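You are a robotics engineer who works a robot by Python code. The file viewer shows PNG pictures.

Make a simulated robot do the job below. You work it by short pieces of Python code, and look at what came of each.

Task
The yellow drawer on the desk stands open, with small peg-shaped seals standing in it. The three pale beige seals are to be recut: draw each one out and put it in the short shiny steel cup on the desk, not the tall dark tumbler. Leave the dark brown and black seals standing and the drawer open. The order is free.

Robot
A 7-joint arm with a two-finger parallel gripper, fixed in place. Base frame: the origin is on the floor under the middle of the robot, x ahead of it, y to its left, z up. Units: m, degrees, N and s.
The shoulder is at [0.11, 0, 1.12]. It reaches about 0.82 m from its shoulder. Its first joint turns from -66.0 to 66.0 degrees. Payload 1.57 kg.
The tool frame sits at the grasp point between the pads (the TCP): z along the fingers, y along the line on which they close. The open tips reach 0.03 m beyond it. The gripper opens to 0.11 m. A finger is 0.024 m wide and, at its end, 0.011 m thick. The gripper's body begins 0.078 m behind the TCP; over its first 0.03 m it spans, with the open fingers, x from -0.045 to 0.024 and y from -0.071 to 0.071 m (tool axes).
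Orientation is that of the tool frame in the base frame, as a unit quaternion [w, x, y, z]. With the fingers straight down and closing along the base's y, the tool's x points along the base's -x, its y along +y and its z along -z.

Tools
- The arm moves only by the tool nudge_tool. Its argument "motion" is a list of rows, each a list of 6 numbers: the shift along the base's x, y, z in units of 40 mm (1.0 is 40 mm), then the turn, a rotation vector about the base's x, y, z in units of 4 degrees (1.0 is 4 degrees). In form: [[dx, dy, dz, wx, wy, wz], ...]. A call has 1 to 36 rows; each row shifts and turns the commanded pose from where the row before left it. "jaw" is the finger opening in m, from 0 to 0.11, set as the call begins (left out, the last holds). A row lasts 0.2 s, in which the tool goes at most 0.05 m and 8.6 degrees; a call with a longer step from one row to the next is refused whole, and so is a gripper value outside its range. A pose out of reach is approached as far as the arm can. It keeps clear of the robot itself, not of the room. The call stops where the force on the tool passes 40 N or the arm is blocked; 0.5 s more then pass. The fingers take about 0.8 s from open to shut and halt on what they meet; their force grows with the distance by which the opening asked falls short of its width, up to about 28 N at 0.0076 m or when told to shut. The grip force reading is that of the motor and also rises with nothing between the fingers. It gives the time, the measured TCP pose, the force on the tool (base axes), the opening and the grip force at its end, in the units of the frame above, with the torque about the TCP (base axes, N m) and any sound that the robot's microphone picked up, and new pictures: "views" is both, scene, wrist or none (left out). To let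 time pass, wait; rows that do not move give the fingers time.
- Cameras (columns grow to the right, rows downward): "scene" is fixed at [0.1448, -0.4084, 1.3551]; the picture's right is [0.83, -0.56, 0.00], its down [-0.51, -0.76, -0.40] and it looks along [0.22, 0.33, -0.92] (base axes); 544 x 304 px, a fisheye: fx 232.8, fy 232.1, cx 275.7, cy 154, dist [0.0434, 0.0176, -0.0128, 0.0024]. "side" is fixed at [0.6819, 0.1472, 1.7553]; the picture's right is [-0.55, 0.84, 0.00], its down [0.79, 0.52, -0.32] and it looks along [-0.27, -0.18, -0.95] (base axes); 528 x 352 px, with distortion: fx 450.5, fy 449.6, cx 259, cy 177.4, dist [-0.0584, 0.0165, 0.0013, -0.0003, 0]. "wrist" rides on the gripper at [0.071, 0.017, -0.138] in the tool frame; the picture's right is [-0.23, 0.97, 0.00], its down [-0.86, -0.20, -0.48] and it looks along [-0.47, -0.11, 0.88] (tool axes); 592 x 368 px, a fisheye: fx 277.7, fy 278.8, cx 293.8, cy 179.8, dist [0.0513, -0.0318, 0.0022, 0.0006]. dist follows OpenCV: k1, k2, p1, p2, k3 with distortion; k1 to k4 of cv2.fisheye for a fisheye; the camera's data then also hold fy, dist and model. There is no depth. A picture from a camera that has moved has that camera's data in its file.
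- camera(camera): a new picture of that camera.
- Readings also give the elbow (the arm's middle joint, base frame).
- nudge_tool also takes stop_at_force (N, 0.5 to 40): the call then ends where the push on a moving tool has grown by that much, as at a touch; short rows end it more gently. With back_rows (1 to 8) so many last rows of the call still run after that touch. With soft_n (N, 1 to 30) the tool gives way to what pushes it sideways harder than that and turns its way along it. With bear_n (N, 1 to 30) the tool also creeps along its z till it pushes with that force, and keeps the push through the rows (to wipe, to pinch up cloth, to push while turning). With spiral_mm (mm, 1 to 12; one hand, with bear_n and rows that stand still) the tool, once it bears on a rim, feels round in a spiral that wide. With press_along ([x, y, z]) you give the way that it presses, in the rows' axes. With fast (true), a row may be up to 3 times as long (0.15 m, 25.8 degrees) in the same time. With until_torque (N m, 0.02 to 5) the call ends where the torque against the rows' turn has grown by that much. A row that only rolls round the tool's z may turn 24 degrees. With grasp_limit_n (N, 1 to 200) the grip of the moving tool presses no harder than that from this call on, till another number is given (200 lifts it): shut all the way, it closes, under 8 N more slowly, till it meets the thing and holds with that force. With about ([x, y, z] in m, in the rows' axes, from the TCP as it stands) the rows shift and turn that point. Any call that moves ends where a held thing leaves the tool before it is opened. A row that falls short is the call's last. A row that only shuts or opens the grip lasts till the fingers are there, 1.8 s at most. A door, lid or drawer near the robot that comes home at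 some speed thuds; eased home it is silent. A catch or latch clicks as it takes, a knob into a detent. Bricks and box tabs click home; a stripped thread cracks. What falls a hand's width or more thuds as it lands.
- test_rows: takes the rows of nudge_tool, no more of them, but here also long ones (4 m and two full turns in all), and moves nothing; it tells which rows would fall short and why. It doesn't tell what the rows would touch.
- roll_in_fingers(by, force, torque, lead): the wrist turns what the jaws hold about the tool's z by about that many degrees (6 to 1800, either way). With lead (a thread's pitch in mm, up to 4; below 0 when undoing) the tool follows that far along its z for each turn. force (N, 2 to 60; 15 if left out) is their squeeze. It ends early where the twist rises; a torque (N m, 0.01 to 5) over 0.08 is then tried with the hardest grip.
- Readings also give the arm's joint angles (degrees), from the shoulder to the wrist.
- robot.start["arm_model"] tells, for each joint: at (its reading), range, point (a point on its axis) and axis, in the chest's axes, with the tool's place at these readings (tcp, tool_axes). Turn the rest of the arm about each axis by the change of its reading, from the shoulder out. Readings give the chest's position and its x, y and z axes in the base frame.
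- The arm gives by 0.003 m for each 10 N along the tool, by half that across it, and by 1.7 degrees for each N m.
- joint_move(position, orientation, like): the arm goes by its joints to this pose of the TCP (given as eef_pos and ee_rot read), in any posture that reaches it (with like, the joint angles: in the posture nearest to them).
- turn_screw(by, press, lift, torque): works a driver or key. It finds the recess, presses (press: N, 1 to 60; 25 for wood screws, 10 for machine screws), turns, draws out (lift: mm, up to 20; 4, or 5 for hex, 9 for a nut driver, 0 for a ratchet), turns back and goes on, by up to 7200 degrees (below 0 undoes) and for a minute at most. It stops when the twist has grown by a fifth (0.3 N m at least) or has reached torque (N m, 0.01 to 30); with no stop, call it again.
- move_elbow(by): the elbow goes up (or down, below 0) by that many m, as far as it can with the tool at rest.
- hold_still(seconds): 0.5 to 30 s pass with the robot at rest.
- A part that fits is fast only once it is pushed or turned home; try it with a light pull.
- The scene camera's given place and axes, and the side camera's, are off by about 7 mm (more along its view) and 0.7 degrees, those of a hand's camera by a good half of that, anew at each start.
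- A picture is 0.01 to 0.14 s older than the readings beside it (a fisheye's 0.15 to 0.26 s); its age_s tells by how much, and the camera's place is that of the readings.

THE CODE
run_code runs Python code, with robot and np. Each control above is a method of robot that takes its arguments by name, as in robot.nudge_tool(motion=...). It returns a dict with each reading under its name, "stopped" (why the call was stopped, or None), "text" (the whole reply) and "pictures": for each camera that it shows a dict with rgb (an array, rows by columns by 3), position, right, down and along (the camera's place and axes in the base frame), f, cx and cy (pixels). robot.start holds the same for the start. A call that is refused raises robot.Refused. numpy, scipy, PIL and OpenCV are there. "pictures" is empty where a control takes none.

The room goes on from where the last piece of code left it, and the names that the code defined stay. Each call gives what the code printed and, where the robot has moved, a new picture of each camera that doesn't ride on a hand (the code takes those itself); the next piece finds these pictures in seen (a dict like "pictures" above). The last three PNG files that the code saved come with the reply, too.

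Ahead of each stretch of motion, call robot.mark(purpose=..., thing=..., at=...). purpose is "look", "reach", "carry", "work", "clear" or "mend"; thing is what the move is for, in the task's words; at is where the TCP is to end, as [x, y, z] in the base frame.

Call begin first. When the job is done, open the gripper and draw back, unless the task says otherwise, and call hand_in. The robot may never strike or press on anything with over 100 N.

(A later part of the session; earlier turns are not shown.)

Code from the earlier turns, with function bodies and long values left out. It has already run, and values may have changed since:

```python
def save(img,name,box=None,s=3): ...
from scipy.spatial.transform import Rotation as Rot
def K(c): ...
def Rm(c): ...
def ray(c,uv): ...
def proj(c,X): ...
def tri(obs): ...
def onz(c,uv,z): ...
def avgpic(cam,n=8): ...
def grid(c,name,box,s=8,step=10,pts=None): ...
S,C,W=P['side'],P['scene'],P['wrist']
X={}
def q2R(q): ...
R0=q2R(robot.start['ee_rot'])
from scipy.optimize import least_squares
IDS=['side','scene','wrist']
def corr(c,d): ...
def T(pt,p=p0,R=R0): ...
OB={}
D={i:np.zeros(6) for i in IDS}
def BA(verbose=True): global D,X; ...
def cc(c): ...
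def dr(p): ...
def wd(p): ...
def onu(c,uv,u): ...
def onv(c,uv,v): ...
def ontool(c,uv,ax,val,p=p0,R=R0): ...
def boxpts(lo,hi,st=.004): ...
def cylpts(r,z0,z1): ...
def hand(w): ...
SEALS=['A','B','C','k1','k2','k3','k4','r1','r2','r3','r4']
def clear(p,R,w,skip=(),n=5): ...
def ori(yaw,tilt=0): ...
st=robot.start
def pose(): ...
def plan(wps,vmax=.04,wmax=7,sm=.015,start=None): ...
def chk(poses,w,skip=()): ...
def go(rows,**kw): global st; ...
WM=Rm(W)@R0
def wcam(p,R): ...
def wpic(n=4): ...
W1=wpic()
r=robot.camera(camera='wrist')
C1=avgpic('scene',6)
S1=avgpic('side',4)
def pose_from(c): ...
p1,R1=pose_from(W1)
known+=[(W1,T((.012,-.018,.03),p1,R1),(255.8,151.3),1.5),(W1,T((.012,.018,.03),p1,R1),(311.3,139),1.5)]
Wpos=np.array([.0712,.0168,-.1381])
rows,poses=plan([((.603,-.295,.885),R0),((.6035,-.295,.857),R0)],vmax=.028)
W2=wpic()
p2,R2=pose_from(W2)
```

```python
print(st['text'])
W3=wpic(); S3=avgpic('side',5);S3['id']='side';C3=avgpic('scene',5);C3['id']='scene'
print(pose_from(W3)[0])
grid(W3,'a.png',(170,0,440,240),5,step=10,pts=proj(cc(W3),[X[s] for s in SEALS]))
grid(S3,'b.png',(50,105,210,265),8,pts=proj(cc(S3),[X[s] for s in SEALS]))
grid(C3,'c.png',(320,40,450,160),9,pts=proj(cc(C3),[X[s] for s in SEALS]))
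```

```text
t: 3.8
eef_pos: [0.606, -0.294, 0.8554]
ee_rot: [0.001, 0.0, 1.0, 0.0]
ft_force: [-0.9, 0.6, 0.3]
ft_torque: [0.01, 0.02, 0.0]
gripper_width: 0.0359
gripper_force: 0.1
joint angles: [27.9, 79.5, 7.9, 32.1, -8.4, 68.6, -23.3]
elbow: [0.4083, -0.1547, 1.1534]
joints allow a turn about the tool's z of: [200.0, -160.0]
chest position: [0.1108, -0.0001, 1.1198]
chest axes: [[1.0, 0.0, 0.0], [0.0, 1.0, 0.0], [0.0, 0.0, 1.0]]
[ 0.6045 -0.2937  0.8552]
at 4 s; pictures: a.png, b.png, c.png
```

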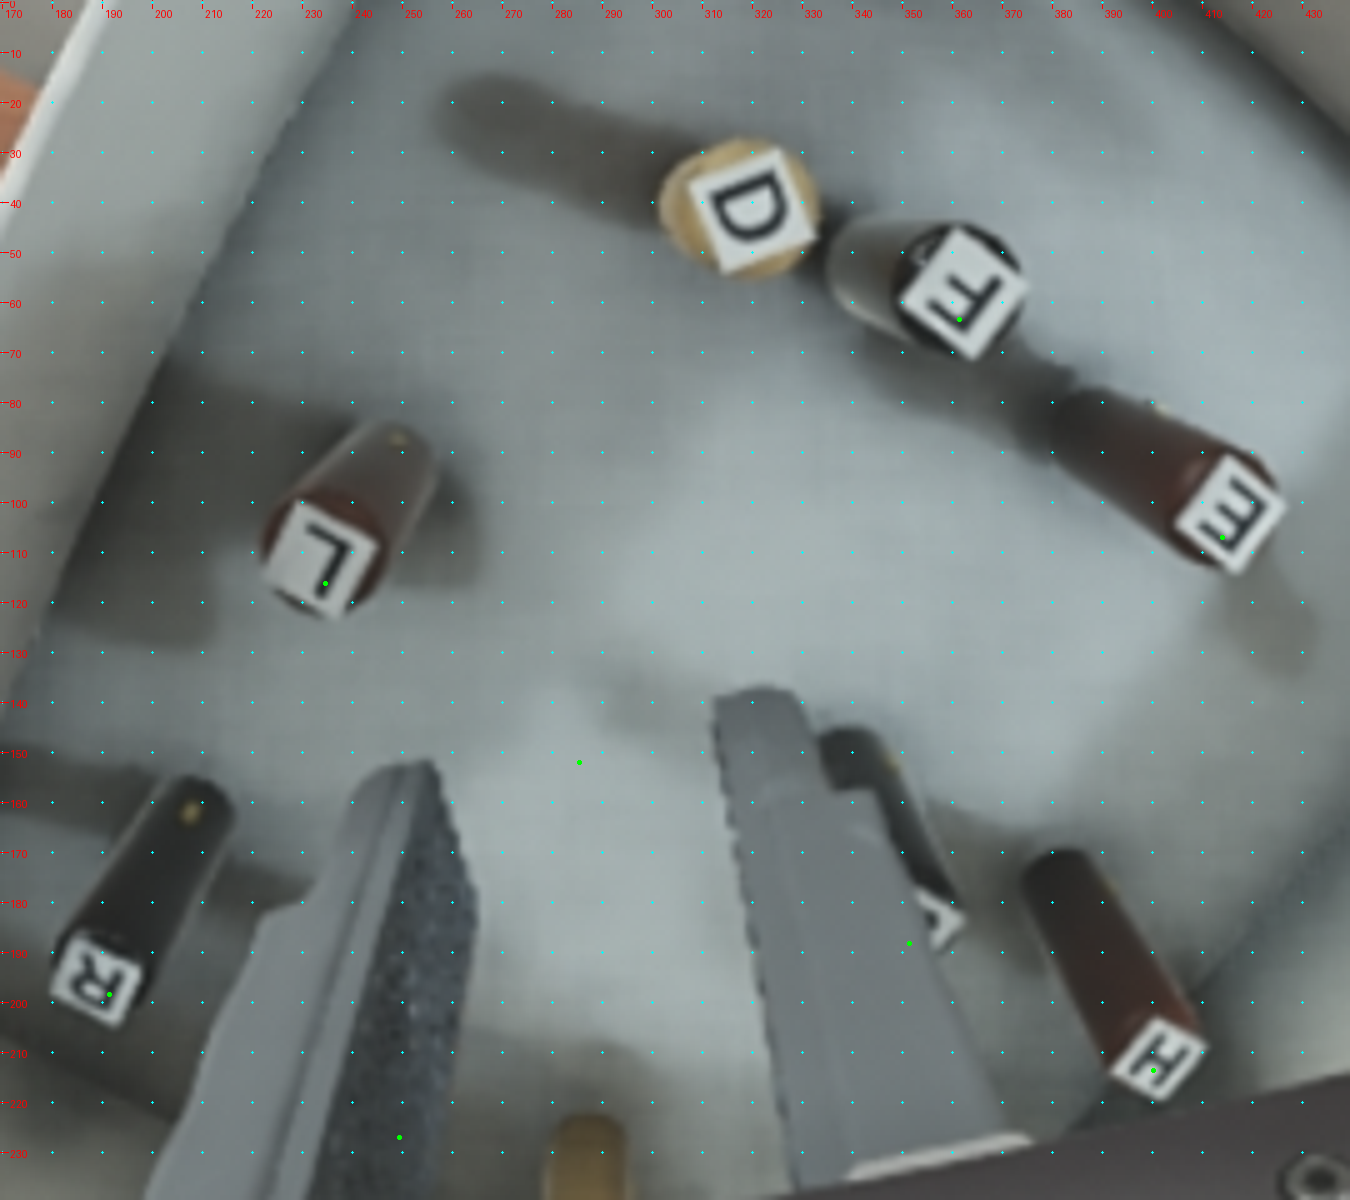

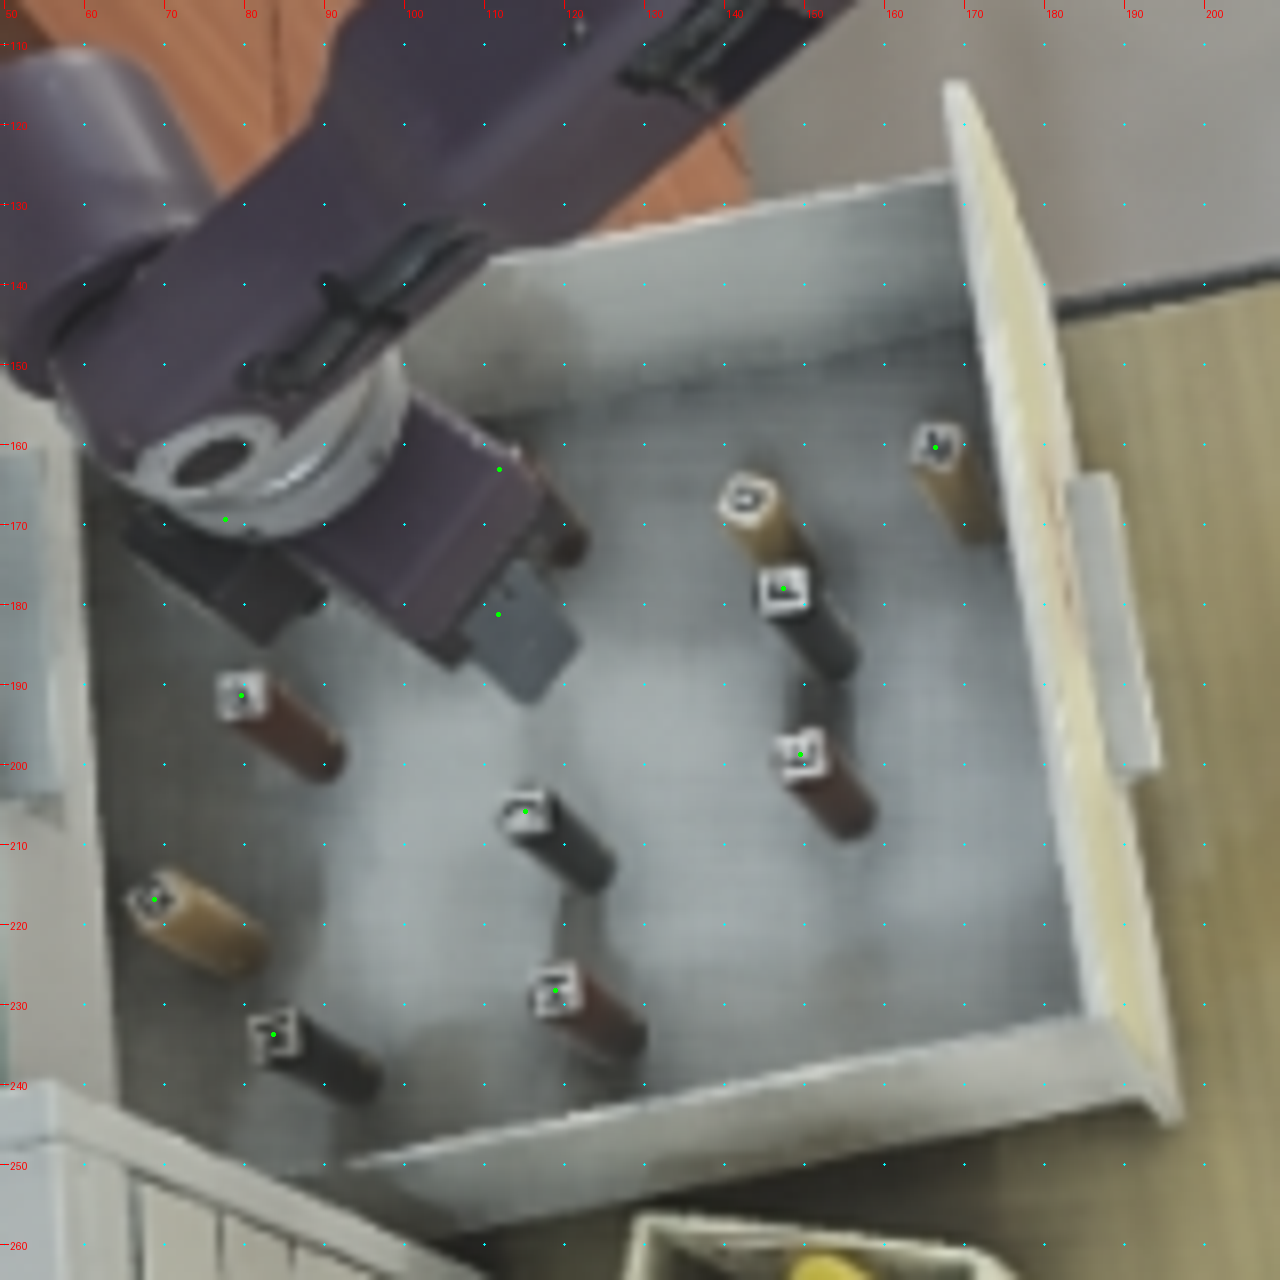

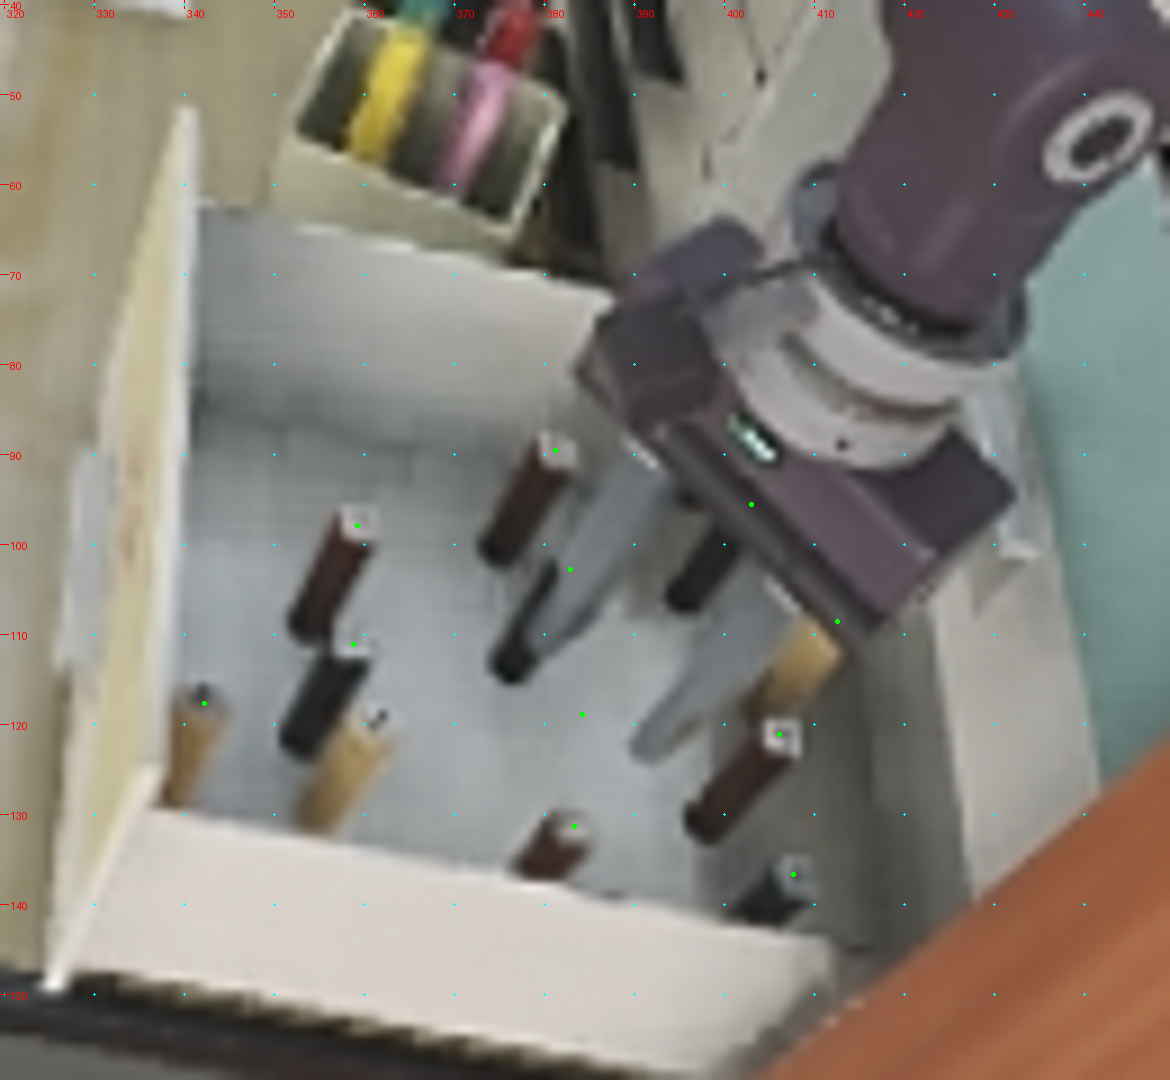

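```python
OB['Bold']=OB.pop('B')
OB['B']=[(W3,(319.8,41.5),.4),(S3,(142.9,166.8),.4),(C3,(361,119.6),.5)]
for k,uv in {'k4':(362.4,57.8),'r4':(415.6,102.2),'r2':(233.4,111.1),'k1':(189,195.3),'r3':(401.3,211.2)}.items(): OB[k].append((W3,uv,.4))
# finger tips in tool frame
FT=[(W,W,(.012,-.055,.03),(204,163),1.),(W,W,(-.012,-.055,.03),(215.5,191),1.5),(W,W,(.012,.055,.03),(368,128),1.),(W,W,(-.012,.055,.03),(371,159),1.5),
(S,W,(-.012,-.055,.03),(147.7,50),.7),(S,W,(-.012,.055,.03),(193.5,76.5),.7),(S,W,(-.012,.066,.03),(198,79),.7),(S,W,(.012,.066,.03),(205,70.5),.7),
(C,W,(.012,.055,.03),(304,93),.7),(C,W,(-.012,.055,.03),(313.3,88.5),.7),(C,W,(.012,-.055,.03),(344,138.3),.7),(C,W,(.012,-.066,.03),(348,142.7),.7),
(W3,W3,(.012,-.018,.03),(256,151.3),1.),(W3,W3,(.012,.018,.03),(312,139),1.),(W3,W3,(-.012,-.018,.03),(265.3,181),1.5),
(S3,W3,(-.012,.029,.03),(115.7,192.7),.7),(S3,W3,(.012,.029,.03),(122.2,184.6),.7),(C3,W3,(.012,-.029,.03),(391.3,124.6),.7),(C3,W3,(.012,-.018,.03),(389,122.2),.7),
(C1,W1,(.012,-.029,.03),(395.5,115.8),.7),(C1,W1,(.012,-.018,.03),(393,113),.7)]
WS=[W,W1,W3]; DW={}
def cc(c,d=None,dw=None):
    d=(d or D)[c['id']]; dw=DW if dw is None else dw
    c2=corr(c,d)
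    if id(c) in dw:
        e=dw[id(c)]; p=pose_from(c)[0]; Re=Rot.from_rotvec(e[3:]).as_matrix()
        c2['position']=p+e[:3]+Re@(c2['position']-p)
        for a in('right','down','along'): c2[a]=Re@c2[a]
    return c2
def BA(verbose=True):
    global D,X,DW
    ks=[k for k in OB if len(OB[k])>1]; n0=19+6*len(WS)
    x0=np.r_[np.concatenate([D[i] for i in IDS]),np.zeros(n0-18),np.concatenate([tri([(cc(c),uv) for c,uv,s in OB[k]])[0] for k in ks])]
    PF={id(w):pose_from(w) for w in WS}
    def res(x,show=False):
        d={i:x[6*j:6*j+6] for j,i in enumerate(IDS)}; dw={id(w):x[19+6*j:25+6*j] for j,w in enumerate(WS)}; r=[x[18]/.002]
        cache={}
        def c_(c):
            if id(c) not in cache: cache[id(c)]=cc(c,d,dw)
            return cache[id(c)]
        for i in IDS: r+=list(d[i]/((.6 if i=='wrist' else 1)*np.array([.005,.005,.008,.009,.009,.009])))
        for e in dw.values(): r+=list(e/np.array([.0007]*3+[.003]*3))
        for c,w,pt,uv,s in FT:
            p,R=PF[id(w)];e=dw[id(w)]
            Xk=p+e[:3]+Rot.from_rotvec(e[3:]).as_matrix()@R@(np.array(pt)+[0,0,x[18]])
            e=proj(c_(c),Xk)[0]-uv; r+=list(e/s)
            if show: print('tip',c['id'],e.round(1),end=';')
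        pts={}
        for j,k in enumerate(ks):
            Xk=x[n0+3*j:n0+3+3*j]; es=[]; pts[k]=Xk
            for c,uv,s in OB[k]:
                e=proj(c_(c),Xk)[0]-uv; r+=list(e/s); es.append(tuple(e.round(1).tolist()))
            if show: print(k,Xk,dr(Xk)[:2],es)
        zs=[pts[k][2] for k in SEALS if k in pts]
        r+=list((np.array(zs)-np.mean(zs))/.0007)
        return np.array(r)
    sol=least_squares(res,x0,loss='soft_l1',x_scale=.01,max_nfev=25)
    res(sol.x,verbose); x=sol.x
    D={i:x[6*j:6*j+6] for j,i in enumerate(IDS)}; DW={id(w):x[19+6*j:25+6*j] for j,w in enumerate(WS)}
    X={k:x[n0+3*j:n0+3+3*j] for j,k in enumerate(ks)}
    print(D,x[18],list(DW.values()),sol.cost)
BA()
for yaw in (-45,-10,0,10,20,30,45,60): print('B',yaw,clear(np.r_[X['B'][:2],.825],ori(yaw),.032,('B',)))
```

```text
tip wrist [ 0.7 -0.2];tip wrist [1.  1.6];tip wrist [-0.8 -0.1];tip wrist [-0.1  2.2];tip side [ 0.2 -0.3];tip side [-0.4 -0.2];tip side [-0.2  0. ];tip side [ 0.1 -0.5];tip scene [-0.2  0.4];tip scene [ 0.7 -0.6];tip scene [-0.4 -0.5];tip scene [-0.2  0. ];tip wrist [ 0.4 -0.4];tip wrist [-1.3  0.1];tip wrist [0.7 1.5];tip side [0.  0.2];tip side [ 0.5 -0.4];tip scene [-0.1  0.4];tip scene [-0.4 -0.1];tip scene [-0.3  0.4];tip scene [-0.8 -0. ];A [ 0.4934 -0.2236  0.8132] [0.0274 0.0727] [(-0.1, 0.3), (0.3, -0.2), (-0.0, -0.2)]
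C [ 0.7152 -0.3215  0.8133] [0.2531 0.1615] [(0.2, 0.0), (0.2, 0.1), (-0.2, 0.4)]
k1 [ 0.6208 -0.3777  0.8134] [0.2266 0.0549] [(0.1, -0.1), (0.4, 0.2), (0.1, -0.0)]
r1 [ 0.6576 -0.3395  0.8133] [0.2254 0.1079] [(0.1, 0.1), (-0.1, -0.3), (-0.1, 0.0)]
k2 [ 0.7255 -0.2702  0.8133] [0.2238 0.2049] [(-0.1, -0.0), (-0.1, -0.0)]
r2 [ 0.5664 -0.3221  0.8133] [0.1489 0.0553] [(0.1, -0.1), (0.1, 0.1), (-0.0, 0.1), (-0.1, -0.1), (0.1, 0.0)]
k3 [ 0.6397 -0.2527  0.8133] [0.1511 0.1562] [(-0.1, -0.0), (-0.1, -0.1)]
r3 [ 0.674  -0.2145  0.8134] [0.148  0.2075] [(0.0, 0.1), (-0.0, 0.0), (-0.0, 0.1), (0.0, -0.0)]
k4 [ 0.5502 -0.2333  0.8133] [0.0743 0.1063] [(0.0, -0.1), (0.1, -0.0), (0.2, 0.1), (0.2, 0.1), (-0.1, -0.0)]
r4 [ 0.5855 -0.1999  0.8133] [0.0754 0.1548] [(0.1, -0.0), (-0.1, 0.1), (0.2, -0.1), (0.1, 0.4), (-0.0, 0.1)]
front_top_R [ 0.4215 -0.2554  0.8852] [-0.0005 -0.0007] [(-0.2, -0.2), (0.6, 0.1), (0.3, -0.3)]
front_bot_R [ 0.4236 -0.2547  0.7349] [0.0005 0.0012] [(-0.5, 0.1), (-0.1, 0.2)]
k4base [ 0.5506 -0.2329  0.7534] [0.0744 0.1068] [(-0.4, -0.1), (0.2, -0.2)]
r4base [ 0.586  -0.1993  0.7534] [0.0754 0.1556] [(-0.3, -0.0), (0.2, 0.0), (-0.4, 0.2)]
r2base [ 0.5667 -0.3217  0.7538] [0.1488 0.0558] [(-0.2, -0.1), (0.1, -0.1)]
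Bbase [ 0.5994 -0.294   0.754 ] [0.1521 0.0986] [(-0.1, -0.5), (0.1, -0.5), (-0.2, 0.1), (0.1, 0.5)]
r1base [ 0.6581 -0.3397  0.752 ] [0.2259 0.1081] [(-0.2, -0.0), (-0.2, -0.0)]
k2base [ 0.7256 -0.2688  0.755 ] [0.2229 0.2059] [(-0.2, -0.0), (-0.4, -0.0)]
cuprim [0.5387 0.205  0.8141] [-0.2453  0.4063] [(-0.2, 0.1), (-0.2, -0.0), (0.0, -0.0)]
cupbot [0.539  0.2051 0.7412] [-0.2452  0.4066] [(-0.1, 0.0), (-0.3, -0.7), (-0.3, -0.1)]
h2_R [ 0.642  -0.3551  0.9452] [0.2255 0.0858] [(0.0, 0.0), (0.1, 0.0)]
h2_L [ 0.7045 -0.2918  0.9468] [0.2245 0.1748] [(-0.4, -0.1), (-0.8, -0.0)]
h3_R [ 0.6414 -0.354   1.097 ] [0.2243 0.0862] [(0.3, 0.1), (0.4, 0.0)]
h3_L [ 0.7033 -0.2897  1.1001] [0.2221 0.1754] [(-0.3, -0.1), (-0.5, 0.0)]
d2_topL [ 0.7758 -0.2414  1.0357] [0.2388 0.2609] [(-0.3, -0.1), (-0.8, 0.0)]
box_top [ 0.7469 -0.1934  1.0531] [0.1843 0.2741] [(0.1, 0.0), (0.2, -0.0)]
h1_R [ 0.4704 -0.1826  0.7986] [-0.0178  0.0852] [(-0.4, 0.0), (-0.2, -0.2), (0.0, -0.2)]
h1_L [ 0.5323 -0.1198  0.7989] [-0.0189  0.1733] [(0.1, -0.0), (0.1, 0.0)]
Cbase [ 0.7146 -0.3211  0.7526] [0.2524 0.1613] [(0.2, 0.3), (-0.1, -0.2), (-0.7, 0.7)]
front_top_L [ 0.6066 -0.0708  0.8832] [-0.0015  0.2606] [(0.2, -0.2), (0.3, 0.1), (-0.1, 0.3)]
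d2_botR [ 0.5893 -0.4214  0.8953] [0.2356 0.0017] [(0.1, -0.0), (-0.1, -0.2)]
Bold [ 0.6    -0.295   0.8127] [0.1532 0.0983] [(0.2, 0.3), (0.6, -0.7), (-0.2, -0.2)]
B [ 0.5354 -0.2579  0.8134] [0.0814 0.0784] [(-0.0, -0.0), (-0.1, 0.3), (-0.0, -0.0)]
{'side': array([-0.0028, -0.001 , -0.0019,  0.0028, -0.0037,  0.0051]), 'scene': array([ 0.0017, -0.006 ,  0.014 ,  0.007 , -0.0003, -0.0034]), 'wrist': array([ 0.0016, -0.0037, -0.0007, -0.0034, -0.0134,  0.0026])} -0.0003385984917842496 [array([ 0.0002,  0.0002, -0.0005, -0.    , -0.0001,  0.0008]), array([-0.0026,  0.0002,  0.0009,  0.0009,  0.0012, -0.0003]), array([ 0.0005, -0.0004, -0.0002, -0.0003, -0.0003,  0.001 ])] 25.830094654433438
B -45 [(0.0, 'fing', 'k4'), (34.3, 'fing', 'A'), (35.4, 'fing', 'sideR'), (35.7, 'fing', 'r4'), (42.0, 'fing', 'floor')]
B -10 [(0.0, 'fing', 'k4'), (26.3, 'fing', 'A'), (30.6, 'body', 'front'), (30.7, 'fing', 'r2'), (34.4, 'fing', 'sideR')]
B 0 [(0.0, 'fing', 'k4'), (21.5, 'fing', 'A'), (26.8, 'body', 'front'), (28.7, 'fing', 'r2'), (36.4, 'fing', 'sideR')]
B 10 [(0.0, 'fing', 'k4'), (16.6, 'fing', 'A'), (24.5, 'body', 'front'), (28.7, 'fing', 'r2'), (39.3, 'fing', 'sideR')]
B 20 [(1.4, 'fing', 'k4'), (13.1, 'fing', 'A'), (23.7, 'body', 'front'), (30.2, 'fing', 'r2'), (42.0, 'fing', 'floor')]
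B 30 [(4.3, 'fing', 'k4'), (11.8, 'fing', 'A'), (24.1, 'body', 'front'), (30.4, 'fing', 'r2'), (42.0, 'fing', 'floor')]
B 45 [(9.3, 'fing', 'k4'), (13.6, 'fing', 'A'), (27.2, 'body', 'front'), (28.4, 'fing', 'r2'), (42.0, 'fing', 'floor')]
B 60 [(13.2, 'fing', 'A'), (13.8, 'fing', 'k4'), (24.1, 'body', 'front'), (30.2, 'fing', 'r2'), (42.0, 'fing', 'floor')]
at 4 s; pictures: none, as the robot has not moved
```

```python
BOX={'front':((-.004,-.002,.73),(.004,.262,.887)),'sideR':((0,.003,.74),(.3,.009,.849)),'sideL':((0,.247,.74),(.3,.254,.849)),'floor':((0,0,.7),(.3,.26,.754)),
'cab':((.237,-.003,.887),(.5,.265,1.2)),'h2':((.222,.083,.938),(.24,.177,.953)),'h3':((.221,.083,1.092),(.24,.177,1.107)),'box':((.182,.27,.73),(.5,.55,1.057))}
print('orange',[dr(onz(cc(W),uv,0)) for uv in[(265,116),(112,32)]],[dr(onz(cc(C),uv,0)) for uv in[(337,209),(323,300)]])
def pose():
    return np.array(st['eef_pos'],float),q2R(st['ee_rot'])
cur=(np.array([.605,-.294,.8552]),R2)
RB=ori(52)
rows,poses=plan([((.585,-.284,.868),ori(13)),((.55,-.2655,.868),ori(42)),((.5354,-.2579,.857),RB)],start=cur)
chk(poses,.036); print(robot.test_rows(motion=rows)['text'])
```

```text
orange [array([ 0.2261, -0.0148,  0.    ]), array([ 0.2288, -0.834 ,  0.    ])] [array([ 0.2233, -0.0051,  0.    ]), array([ 0.2244, -0.5365,  0.    ])]
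10 rows [((9.9, 0), ('body', 'h2')), ((14.2, 9), ('fing', 'B')), ((16.5, 9), ('fing', 'k4')), ((19.2, 0), ('fing', 'k3')), ((19.2, 1), ('fing', 'r2')), ((19.6, 10), ('fing', 'A'))]
every row is in reach
at 4 s; pictures: scene, side
```

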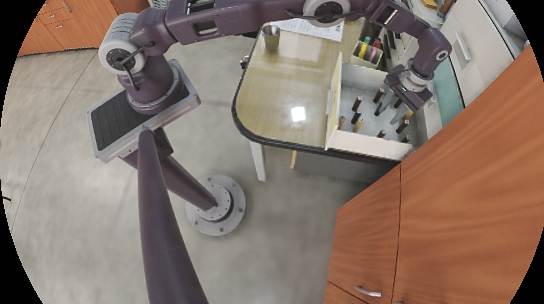

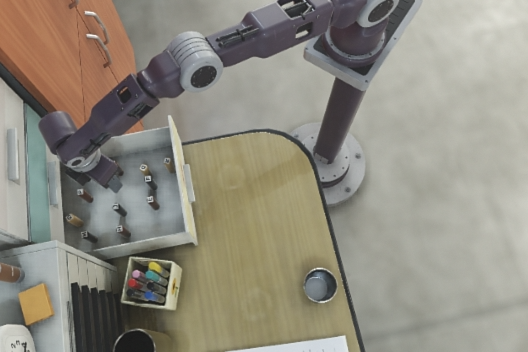

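```python
robot.mark(purpose='reach',thing='pale beige seal D, at its new place',at=[.5354,-.2579,.825])
go(rows,jaw=.032)
def look(name='a.png',box=(190,70,390,260),s=6,pts=None):
    global cur
    w=wpic(3); p,R=pose_from(w); cur=((p+pose()[0])/2,R); print('cur',cur[0],p)
    grid(w,name,box,s,pts=proj(cc(w),[X[k] for k in SEALS] if pts is None else pts)); return w
W4=look()
```

```text
{'t': 6.6, 'stopped': None, 'eef_pos': [0.5354, -0.2585, 0.8566], 'ee_rot': [0.003, -0.441, 0.898, 0.0], 'ft_force': [-0.7, 0.3, 0.3], 'gripper_width': 0.0317, 'gripper_force': 0.1, 'joint angles': [32.2, 61.1, 11.4, 78.6, -14.7, 41.4, -67.9]}
cur [ 0.5345 -0.2584  0.8576] [ 0.5336 -0.2584  0.8585]
at 7 s; pictures: scene, side, a.png
```

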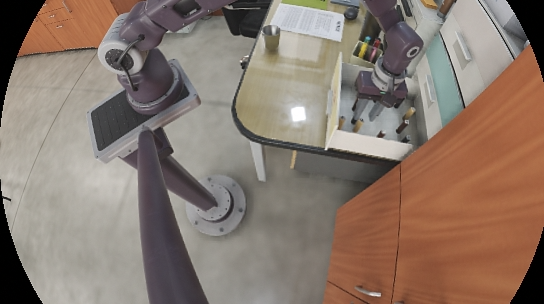

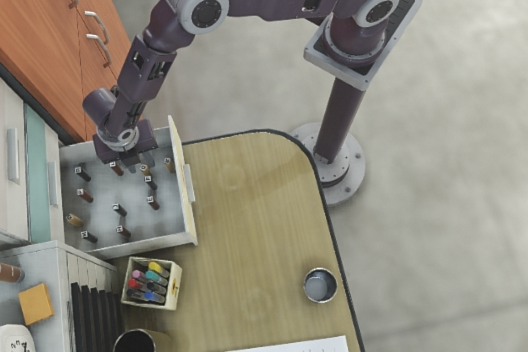

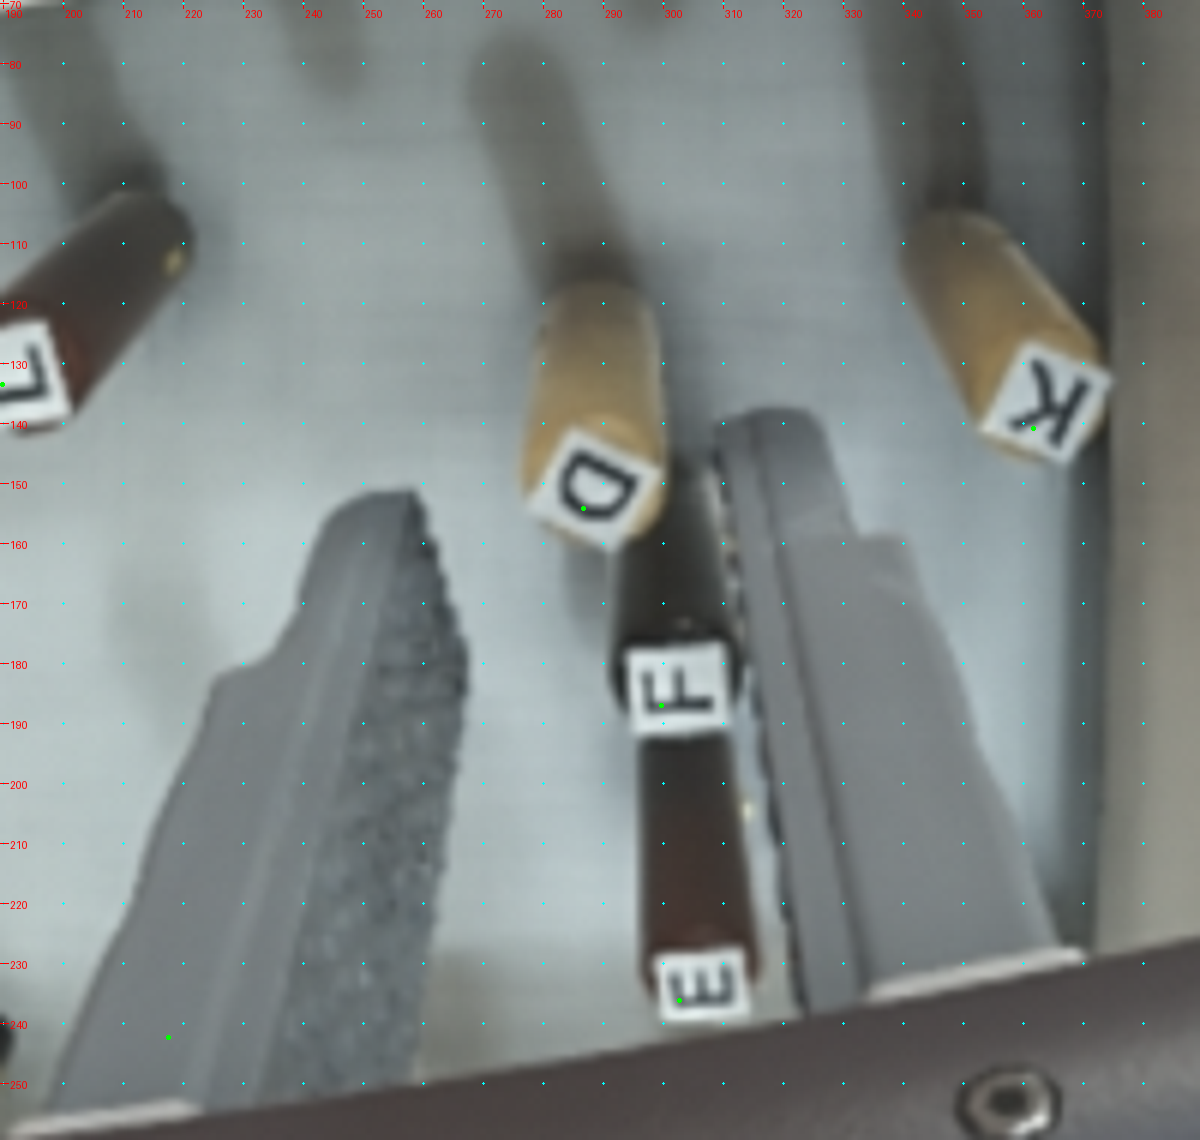

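```python
WS.append(W4)
for k,uv in {'B':(288.7,151),'A':(363.8,136.6),'k4':(302.5,184.4),'r4':(306.6,233.4)}.items(): OB[k].append((W4,uv,.4))
BA(False)
def truepose(w):
    p,R=pose_from(w); e=DW.get(id(w),np.zeros(6)); return p+e[:3],Rot.from_rotvec(e[3:]).as_matrix()@R
cur=truepose(W4); print(cur[0],{k:X[k] for k in('A','B','C','cuprim','cupbot')}, cur[1].T@(X['B']-cur[0]))
```

```text
{'side': array([-0.0022, -0.0007, -0.0012,  0.0019, -0.0033,  0.0059]), 'scene': array([ 0.0018, -0.0064,  0.0135,  0.009 ,  0.0006, -0.0029]), 'wrist': array([ 0.0016, -0.0035, -0.0007, -0.0043, -0.0127,  0.0028])} -0.0003419791297141843 [array([-0.0001,  0.0002, -0.0005, -0.    ,  0.0006,  0.0014]), array([-0.0032,  0.0002,  0.0007,  0.0008,  0.0011,  0.0011]), array([-0.    , -0.0004, -0.0005, -0.0004,  0.    ,  0.0026]), array([ 0.002 , -0.    ,  0.0003,  0.0004, -0.0006, -0.0071])] 33.0887215794785
[ 0.5356 -0.2584  0.8589] {'A': array([ 0.4926, -0.2239,  0.8126]), 'B': array([ 0.5348, -0.2582,  0.813 ]), 'C': array([ 0.7146, -0.3216,  0.8128]), 'cuprim': array([0.5377, 0.2048, 0.8135]), 'cupbot': array([0.5379, 0.2049, 0.7407])} [0.0006 0.0009 0.0459]
at 7 s; pictures: none, as the robot has not moved
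```

```python
robot.mark(purpose='reach',thing='pale beige seal D',at=[.535,-.258,.825])
rows,poses=plan([((.535,-.2582,.8255),None)],start=cur,vmax=.018)
chk(poses,.032,('B',))
go(rows)
go([[0]*6],jaw=0,grasp_limit_n=15)
W5=look()
```

```text
5 rows [((11.0, 2), ('fing', 'k4')), ((14.2, 5), ('fing', 'A')), ((24.8, 5), ('body', 'front')), ((28.7, 5), ('fing', 'r2')), ((44.5, 1), ('fing', 'front'))]
{'t': 8.0, 'stopped': None, 'eef_pos': [0.537, -0.258, 0.8238], 'ee_rot': [0.003, -0.44, 0.898, 0.0], 'ft_force': [0.3, -0.6, -0.3], 'gripper_width': 0.0317, 'gripper_force': 0.1, 'joint angles': [31.8, 65.6, 10.8, 77.3, -15.4, 38.4, -67.4]}
{'t': 9.3, 'stopped': None, 'eef_pos': [0.537, -0.2577, 0.8236], 'ee_rot': [0.003, -0.44, 0.898, 0.0], 'ft_force': [-0.3, -0.1, 0.2], 'gripper_width': 0.0168, 'gripper_force': 14.1, 'joint angles': [31.8, 65.6, 10.7, 77.3, -15.4, 38.3, -67.3]}
cur [ 0.5364 -0.2577  0.8238] [ 0.5358 -0.2576  0.824 ]
at 9 s; pictures: scene, side, a.png
```

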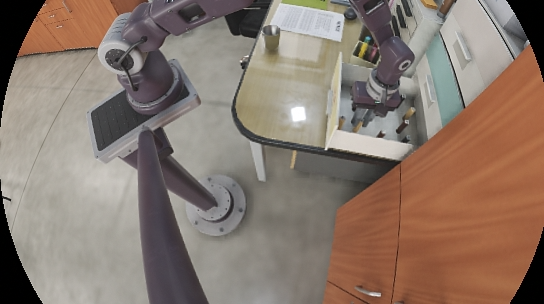

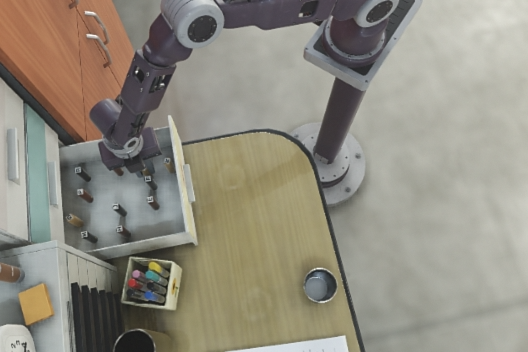

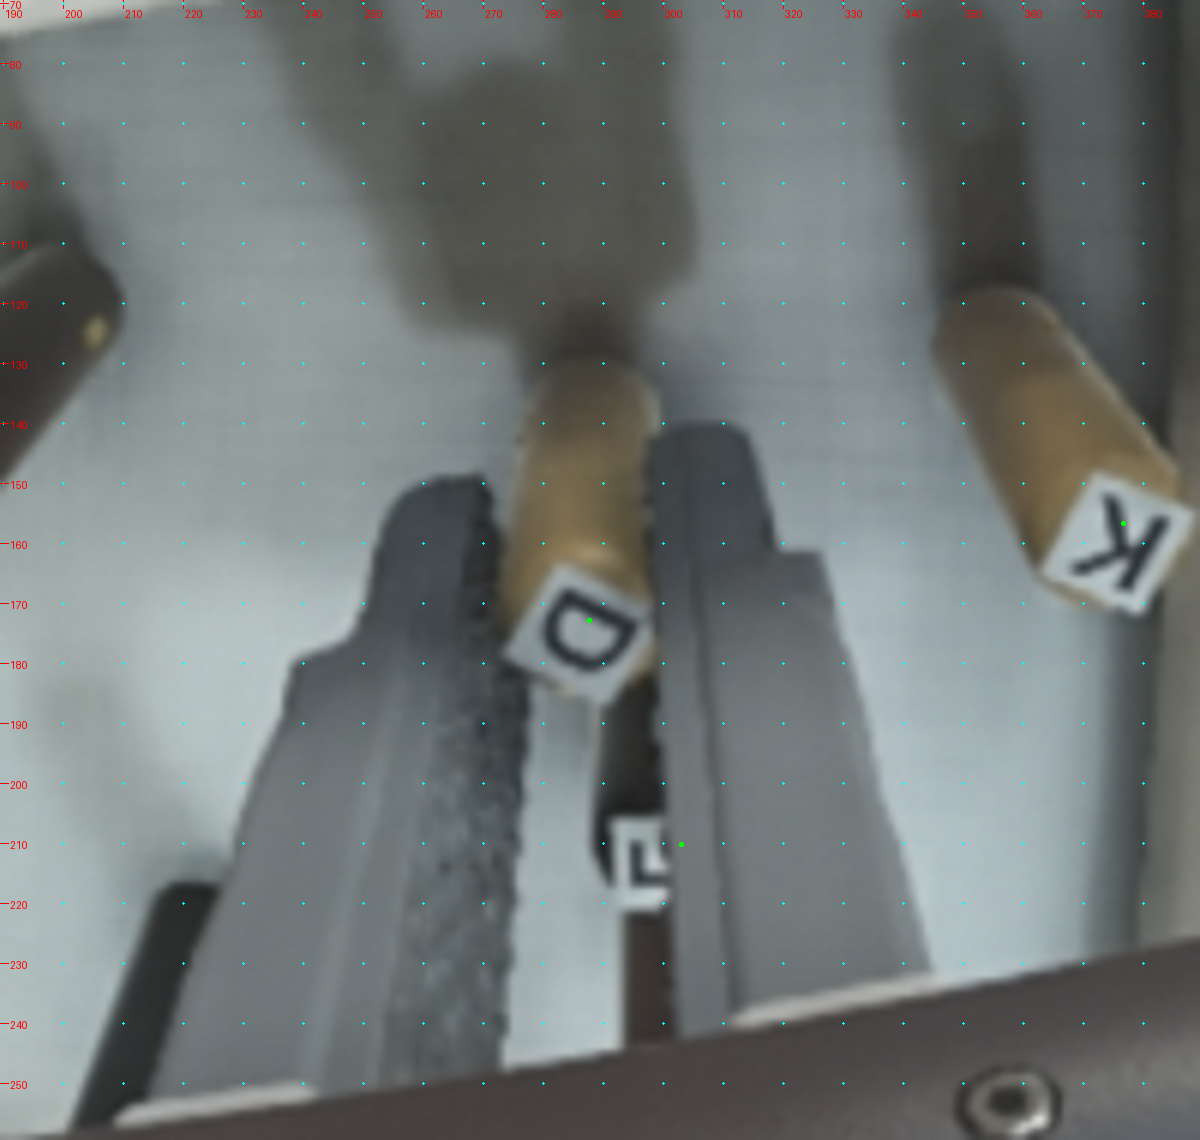

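```python
robot.mark(purpose='carry',thing='pale beige seal D to the short steel cup',at=[.538,.205,.83])
rows,poses=plan([((.536,-.258,.92),cur[1]),((.536,-.255,.995),cur[1]),((.537,-.08,.995),ori(33)),((.538,.19,.97),R0),((.538,.205,.905),R0)],start=cur,sm=.02,vmax=.042)
chk(poses,.017,('B',)); print([ (dr(p).round(3).tolist()) for p,R in poses[:10]])
t=robot.test_rows(motion=rows)['text']; print(t)
if 'every row' in t:
    go(rows); W6=look(box=(190,40,390,240))
```

```text
19 rows [((6.6, 0), ('fing', 'k4')), ((22.0, 0), ('fing', 'A')), ((23.9, 0), ('body', 'front')), ((34.9, 0), ('fing', 'r2')), ((51.9, 2), ('fing', 'front')), ((61.5, 3), ('fing', 'sideR'))]
[[0.082, 0.079, 0.824], [0.082, 0.079, 0.834], [0.082, 0.079, 0.865], [0.082, 0.079, 0.905], [0.081, 0.08, 0.946], [0.077, 0.084, 0.982], [0.057, 0.104, 0.995], [0.028, 0.133, 0.995], [-0.001, 0.161, 0.995], [-0.029, 0.19, 0.995]]
every row is in reach
{'t': 13.5, 'stopped': None, 'eef_pos': [0.5351, 0.2058, 0.9043], 'ee_rot': [0.001, 0.001, 1.0, 0.001], 'ft_force': [-0.8, 0.3, 0.0], 'gripper_width': 0.0168, 'gripper_force': 13.9, 'joint angles': [-32.0, 53.0, -1.1, 83.7, 1.5, 43.1, 30.4]}
cur [0.535  0.2064 0.905 ] [0.5349 0.2069 0.9058]
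at 14 s; pictures: scene, side, a.png
```

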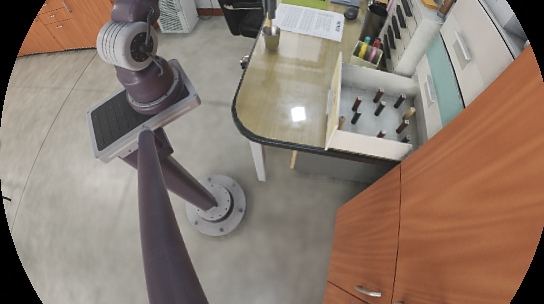

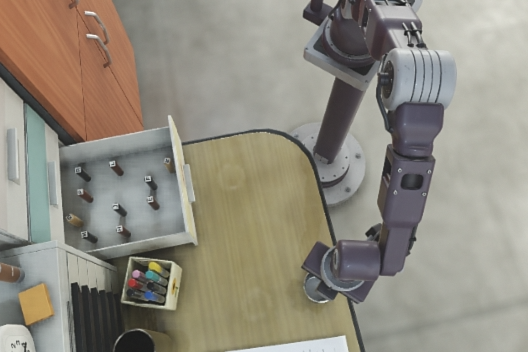

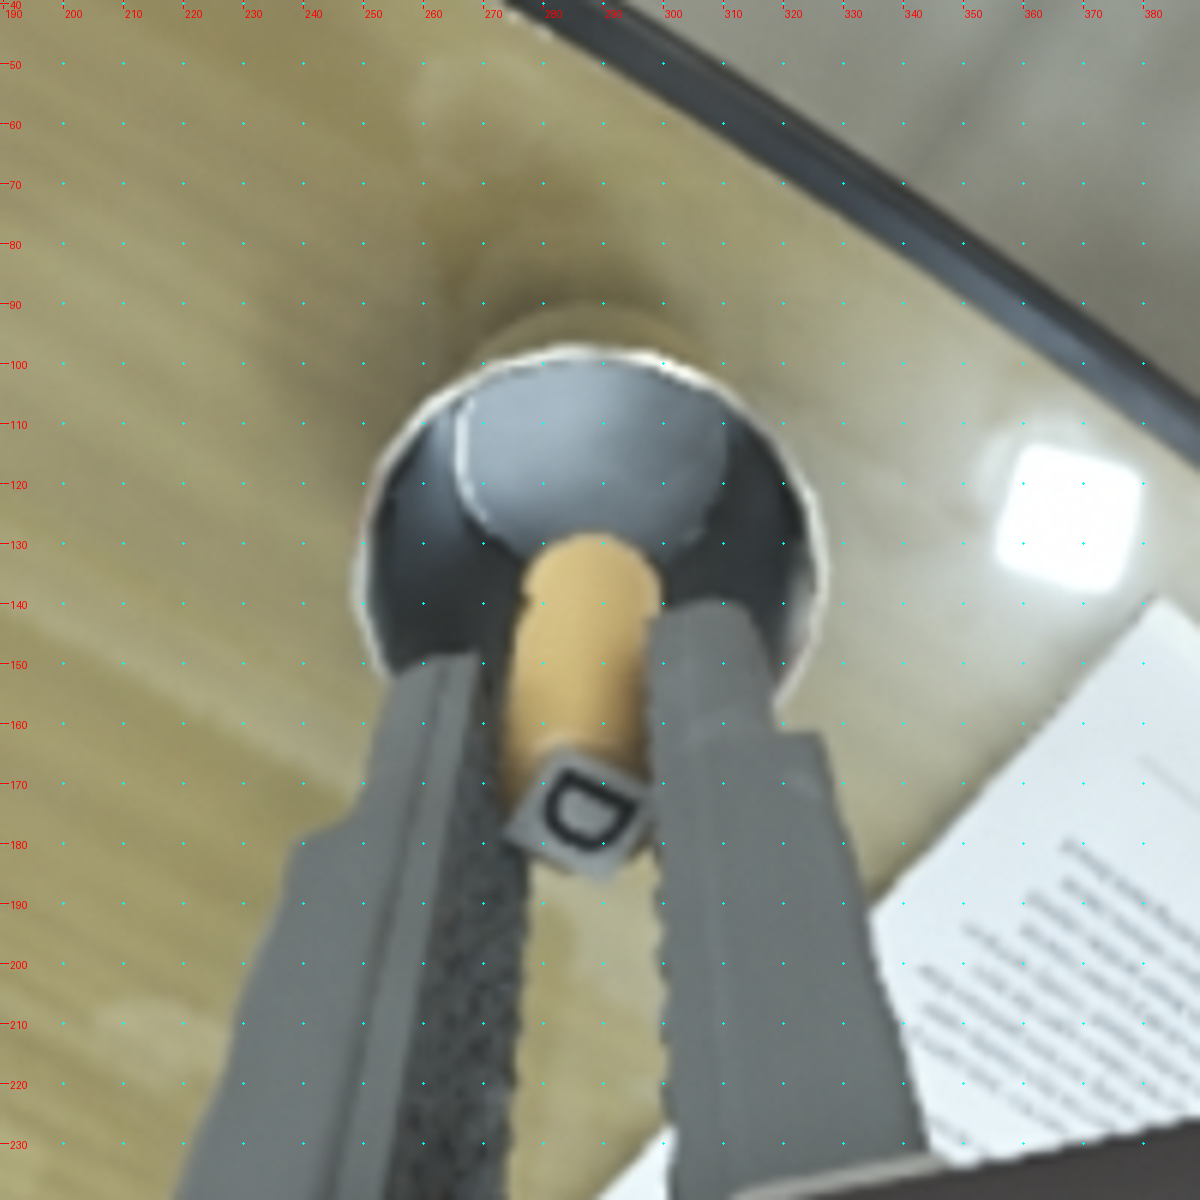

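```python
def circ(c,uvs,z):
    Q=np.array([onz(c,uv,z)[:2] for uv in uvs])
    s=least_squares(lambda x:np.linalg.norm(Q-x[:2],axis=1)-x[2],np.r_[Q.mean(0),.03]); return s.x,np.abs(s.fun).max()
rim=[(253,151),(249.3,137),(252.5,118),(261.5,106.5),(275,99.3),(287,97.8),(302,100.2),(316,109.3),(324,122),(326.7,135),(324.5,147),(319.5,156)]
for z in(.81,.8135,.817): print(z,circ(cc(W6),rim,z),circ(cc(S),[(319,267.8),(303.3,286),(321,301.7),(337,285),(308,273),(332.5,274),(308.5,297.5),(333,296)],z))
for z in(.737,.741,.745): print(z,circ(cc(W6),[(267.5,106.5),(266.2,115),(269.5,125),(276,131),(301,132),(307.5,126),(310.7,115),(309.7,108)],z),circ(cc(S),[(315,276.8),(327,288),(316,299.5),(304.5,288)],z))
```

```text
0.81 (array([0.5404, 0.2054, 0.0346]), np.float64(0.0004197778678988115)) (array([0.537 , 0.2053, 0.0346]), np.float64(0.0008503473587034849))
0.8135 (array([0.5392, 0.2057, 0.0341]), np.float64(0.00041346913355703313)) (array([0.5375, 0.2051, 0.0345]), np.float64(0.000847203372023167))
0.817 (array([0.538 , 0.206 , 0.0336]), np.float64(0.00040716039925653424)) (array([0.538 , 0.2049, 0.0344]), np.float64(0.0008440593852380579))
0.737 (array([0.5402, 0.206 , 0.0251]), np.float64(0.000619446434097573)) (array([0.5371, 0.2058, 0.0248]), np.float64(0.0001472304588674908))
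0.741 (array([0.5392, 0.2063, 0.0248]), np.float64(0.0006113461053165771)) (array([0.5376, 0.2055, 0.0247]), np.float64(0.00014665287939231303))
0.745 (array([0.5381, 0.2065, 0.0245]), np.float64(0.0006032457764971119)) (array([0.5382, 0.2053, 0.0246]), np.float64(0.00014607529987070364))
at 14 s; pictures: none, as the robot has not moved
```

```python
CUP=np.array([.5387,.2057])
def cupclear(p,R,w):
    Q=p+hand2(w)@R.T; r=np.linalg.norm(Q[:,:2]-CUP,axis=1); z=Q[:,2]
    zz=np.clip(z,.742,.816); rw=.0247+(zz-.742)/.073*.0083
    d=np.where(z>.816,np.hypot(np.maximum(0,np.abs(r-.034)-.001),z-.816),rw-r); return round(float(d.min())*1000,1)
def hand2(w):
    h=w/2; f=np.vstack([boxpts((-.012,h,-.006),(.012,h+.011,.03),.002),boxpts((-.012,h,-.078),(.012,h+.016,-.006),.002)]); return np.vstack([f,f*[1,-1,1]])
tgt=np.array([.5365,.2057,.819])
rows,poses=plan([(tgt,ori(0,10))],start=cur,vmax=.025)
print([cupclear(p,R,.023) for p,R in poses])
robot.mark(purpose='carry',thing='pale beige seal D into the short steel cup',at=tgt.tolist())
go(rows); W7=look(box=(190,60,390,260)); print(cupclear(*cur,.023))
```

```text
[59.3, 53.5, 36.5, 14.7, 5.9, 4.0, 3.4]
{'t': 15.1, 'stopped': None, 'eef_pos': [0.5383, 0.2037, 0.8193], 'ee_rot': [0.089, 0.002, 0.996, 0.0], 'ft_force': [-0.4, 0.1, -0.6], 'gripper_width': 0.0168, 'gripper_force': 13.6, 'joint angles': [-38.8, 61.6, -7.7, 93.7, 2.9, 16.6, 33.0]}
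cur [0.5367 0.2045 0.8196] [0.535  0.2053 0.82  ]
2.4
at 15 s; pictures: scene, side, a.png
```

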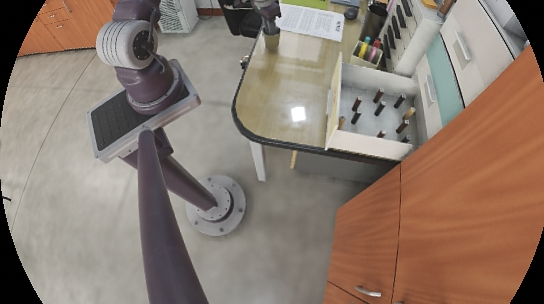

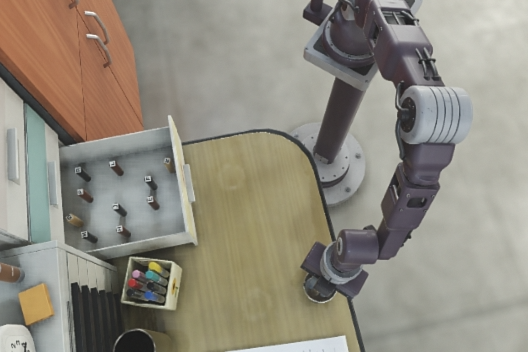

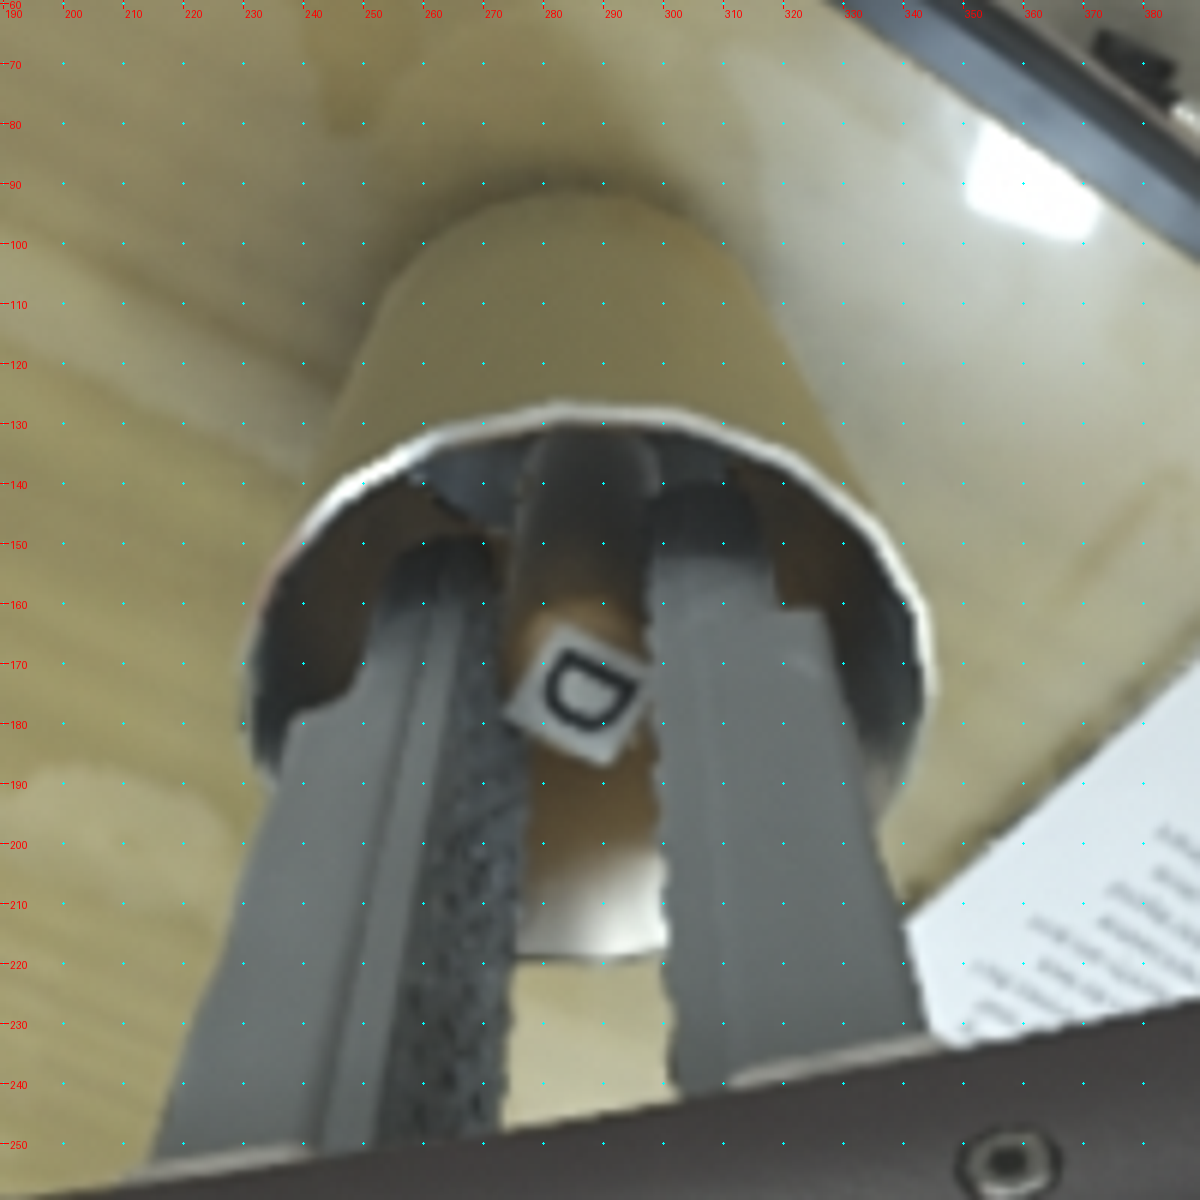

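```python
robot.mark(purpose='clear',thing='pale beige seal D in the steel cup',at=cur[0].round(4).tolist())
go([[0]*6],jaw=.0225)
W8=look(box=(190,60,390,260))
S4=avgpic('side',4);S4['id']='side'
grid(S4,'b.png',(50,105,210,265),6,pts=proj(cc(S4),[X[s] for s in SEALS]))
RA=ori(-45.3); A=X['A']
rows,poses=plan([((.535,.205,.885),ori(0,8)),((.53,.15,.955),ori(-8,6)),((.497,-.21,.96),RA),((A[0]+.001,A[1]-.001,.93),RA),((A[0]+.001,A[1]-.001,.857),RA)],start=cur,sm=.015,vmax=.042)
chk(poses,.032,('B',)); print([cupclear(p,R,.0225) for p,R in poses[:5]],[cupclear(p,R,.032) for p,R in poses[:5]]); print(robot.test_rows(motion=rows)['text'])
print([ (dr(p).round(3).tolist()) for p,R in poses[-8:]])
```

```text
{'t': 16.7, 'stopped': None, 'eef_pos': [0.5382, 0.2037, 0.8193], 'ee_rot': [0.088, 0.002, 0.996, 0.0], 'ft_force': [0.1, -0.7, 0.6], 'gripper_width': 0.0219, 'gripper_force': 0.1, 'joint angles': [-38.8, 61.6, -7.6, 93.7, 2.9, 16.6, 33.0]}
cur [0.5365 0.2045 0.8196] [0.5349 0.2053 0.8199]
18 rows [((12.6, 16), ('fing', 'front')), ((13.0, 18), ('fing', 'A')), ((27.4, 18), ('fing', 'k4')), ((31.1, 18), ('fing', 'sideR')), ((102.9, 11), ('fing', 'sideL')), ((150.9, 11), ('bump', 'front'))]
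[2.7, 4.0, 13.7, 47.9, 79.6] [-1.4, -0.1, 11.9, 47.9, 80.1]
every row is in reach
[[-0.058, 0.178, 0.958], [-0.033, 0.148, 0.959], [-0.007, 0.118, 0.959], [0.016, 0.089, 0.956], [0.027, 0.074, 0.927], [0.029, 0.072, 0.889], [0.029, 0.072, 0.865], [0.029, 0.072, 0.857]]
at 17 s; pictures: scene, side, a.png, b.png
```

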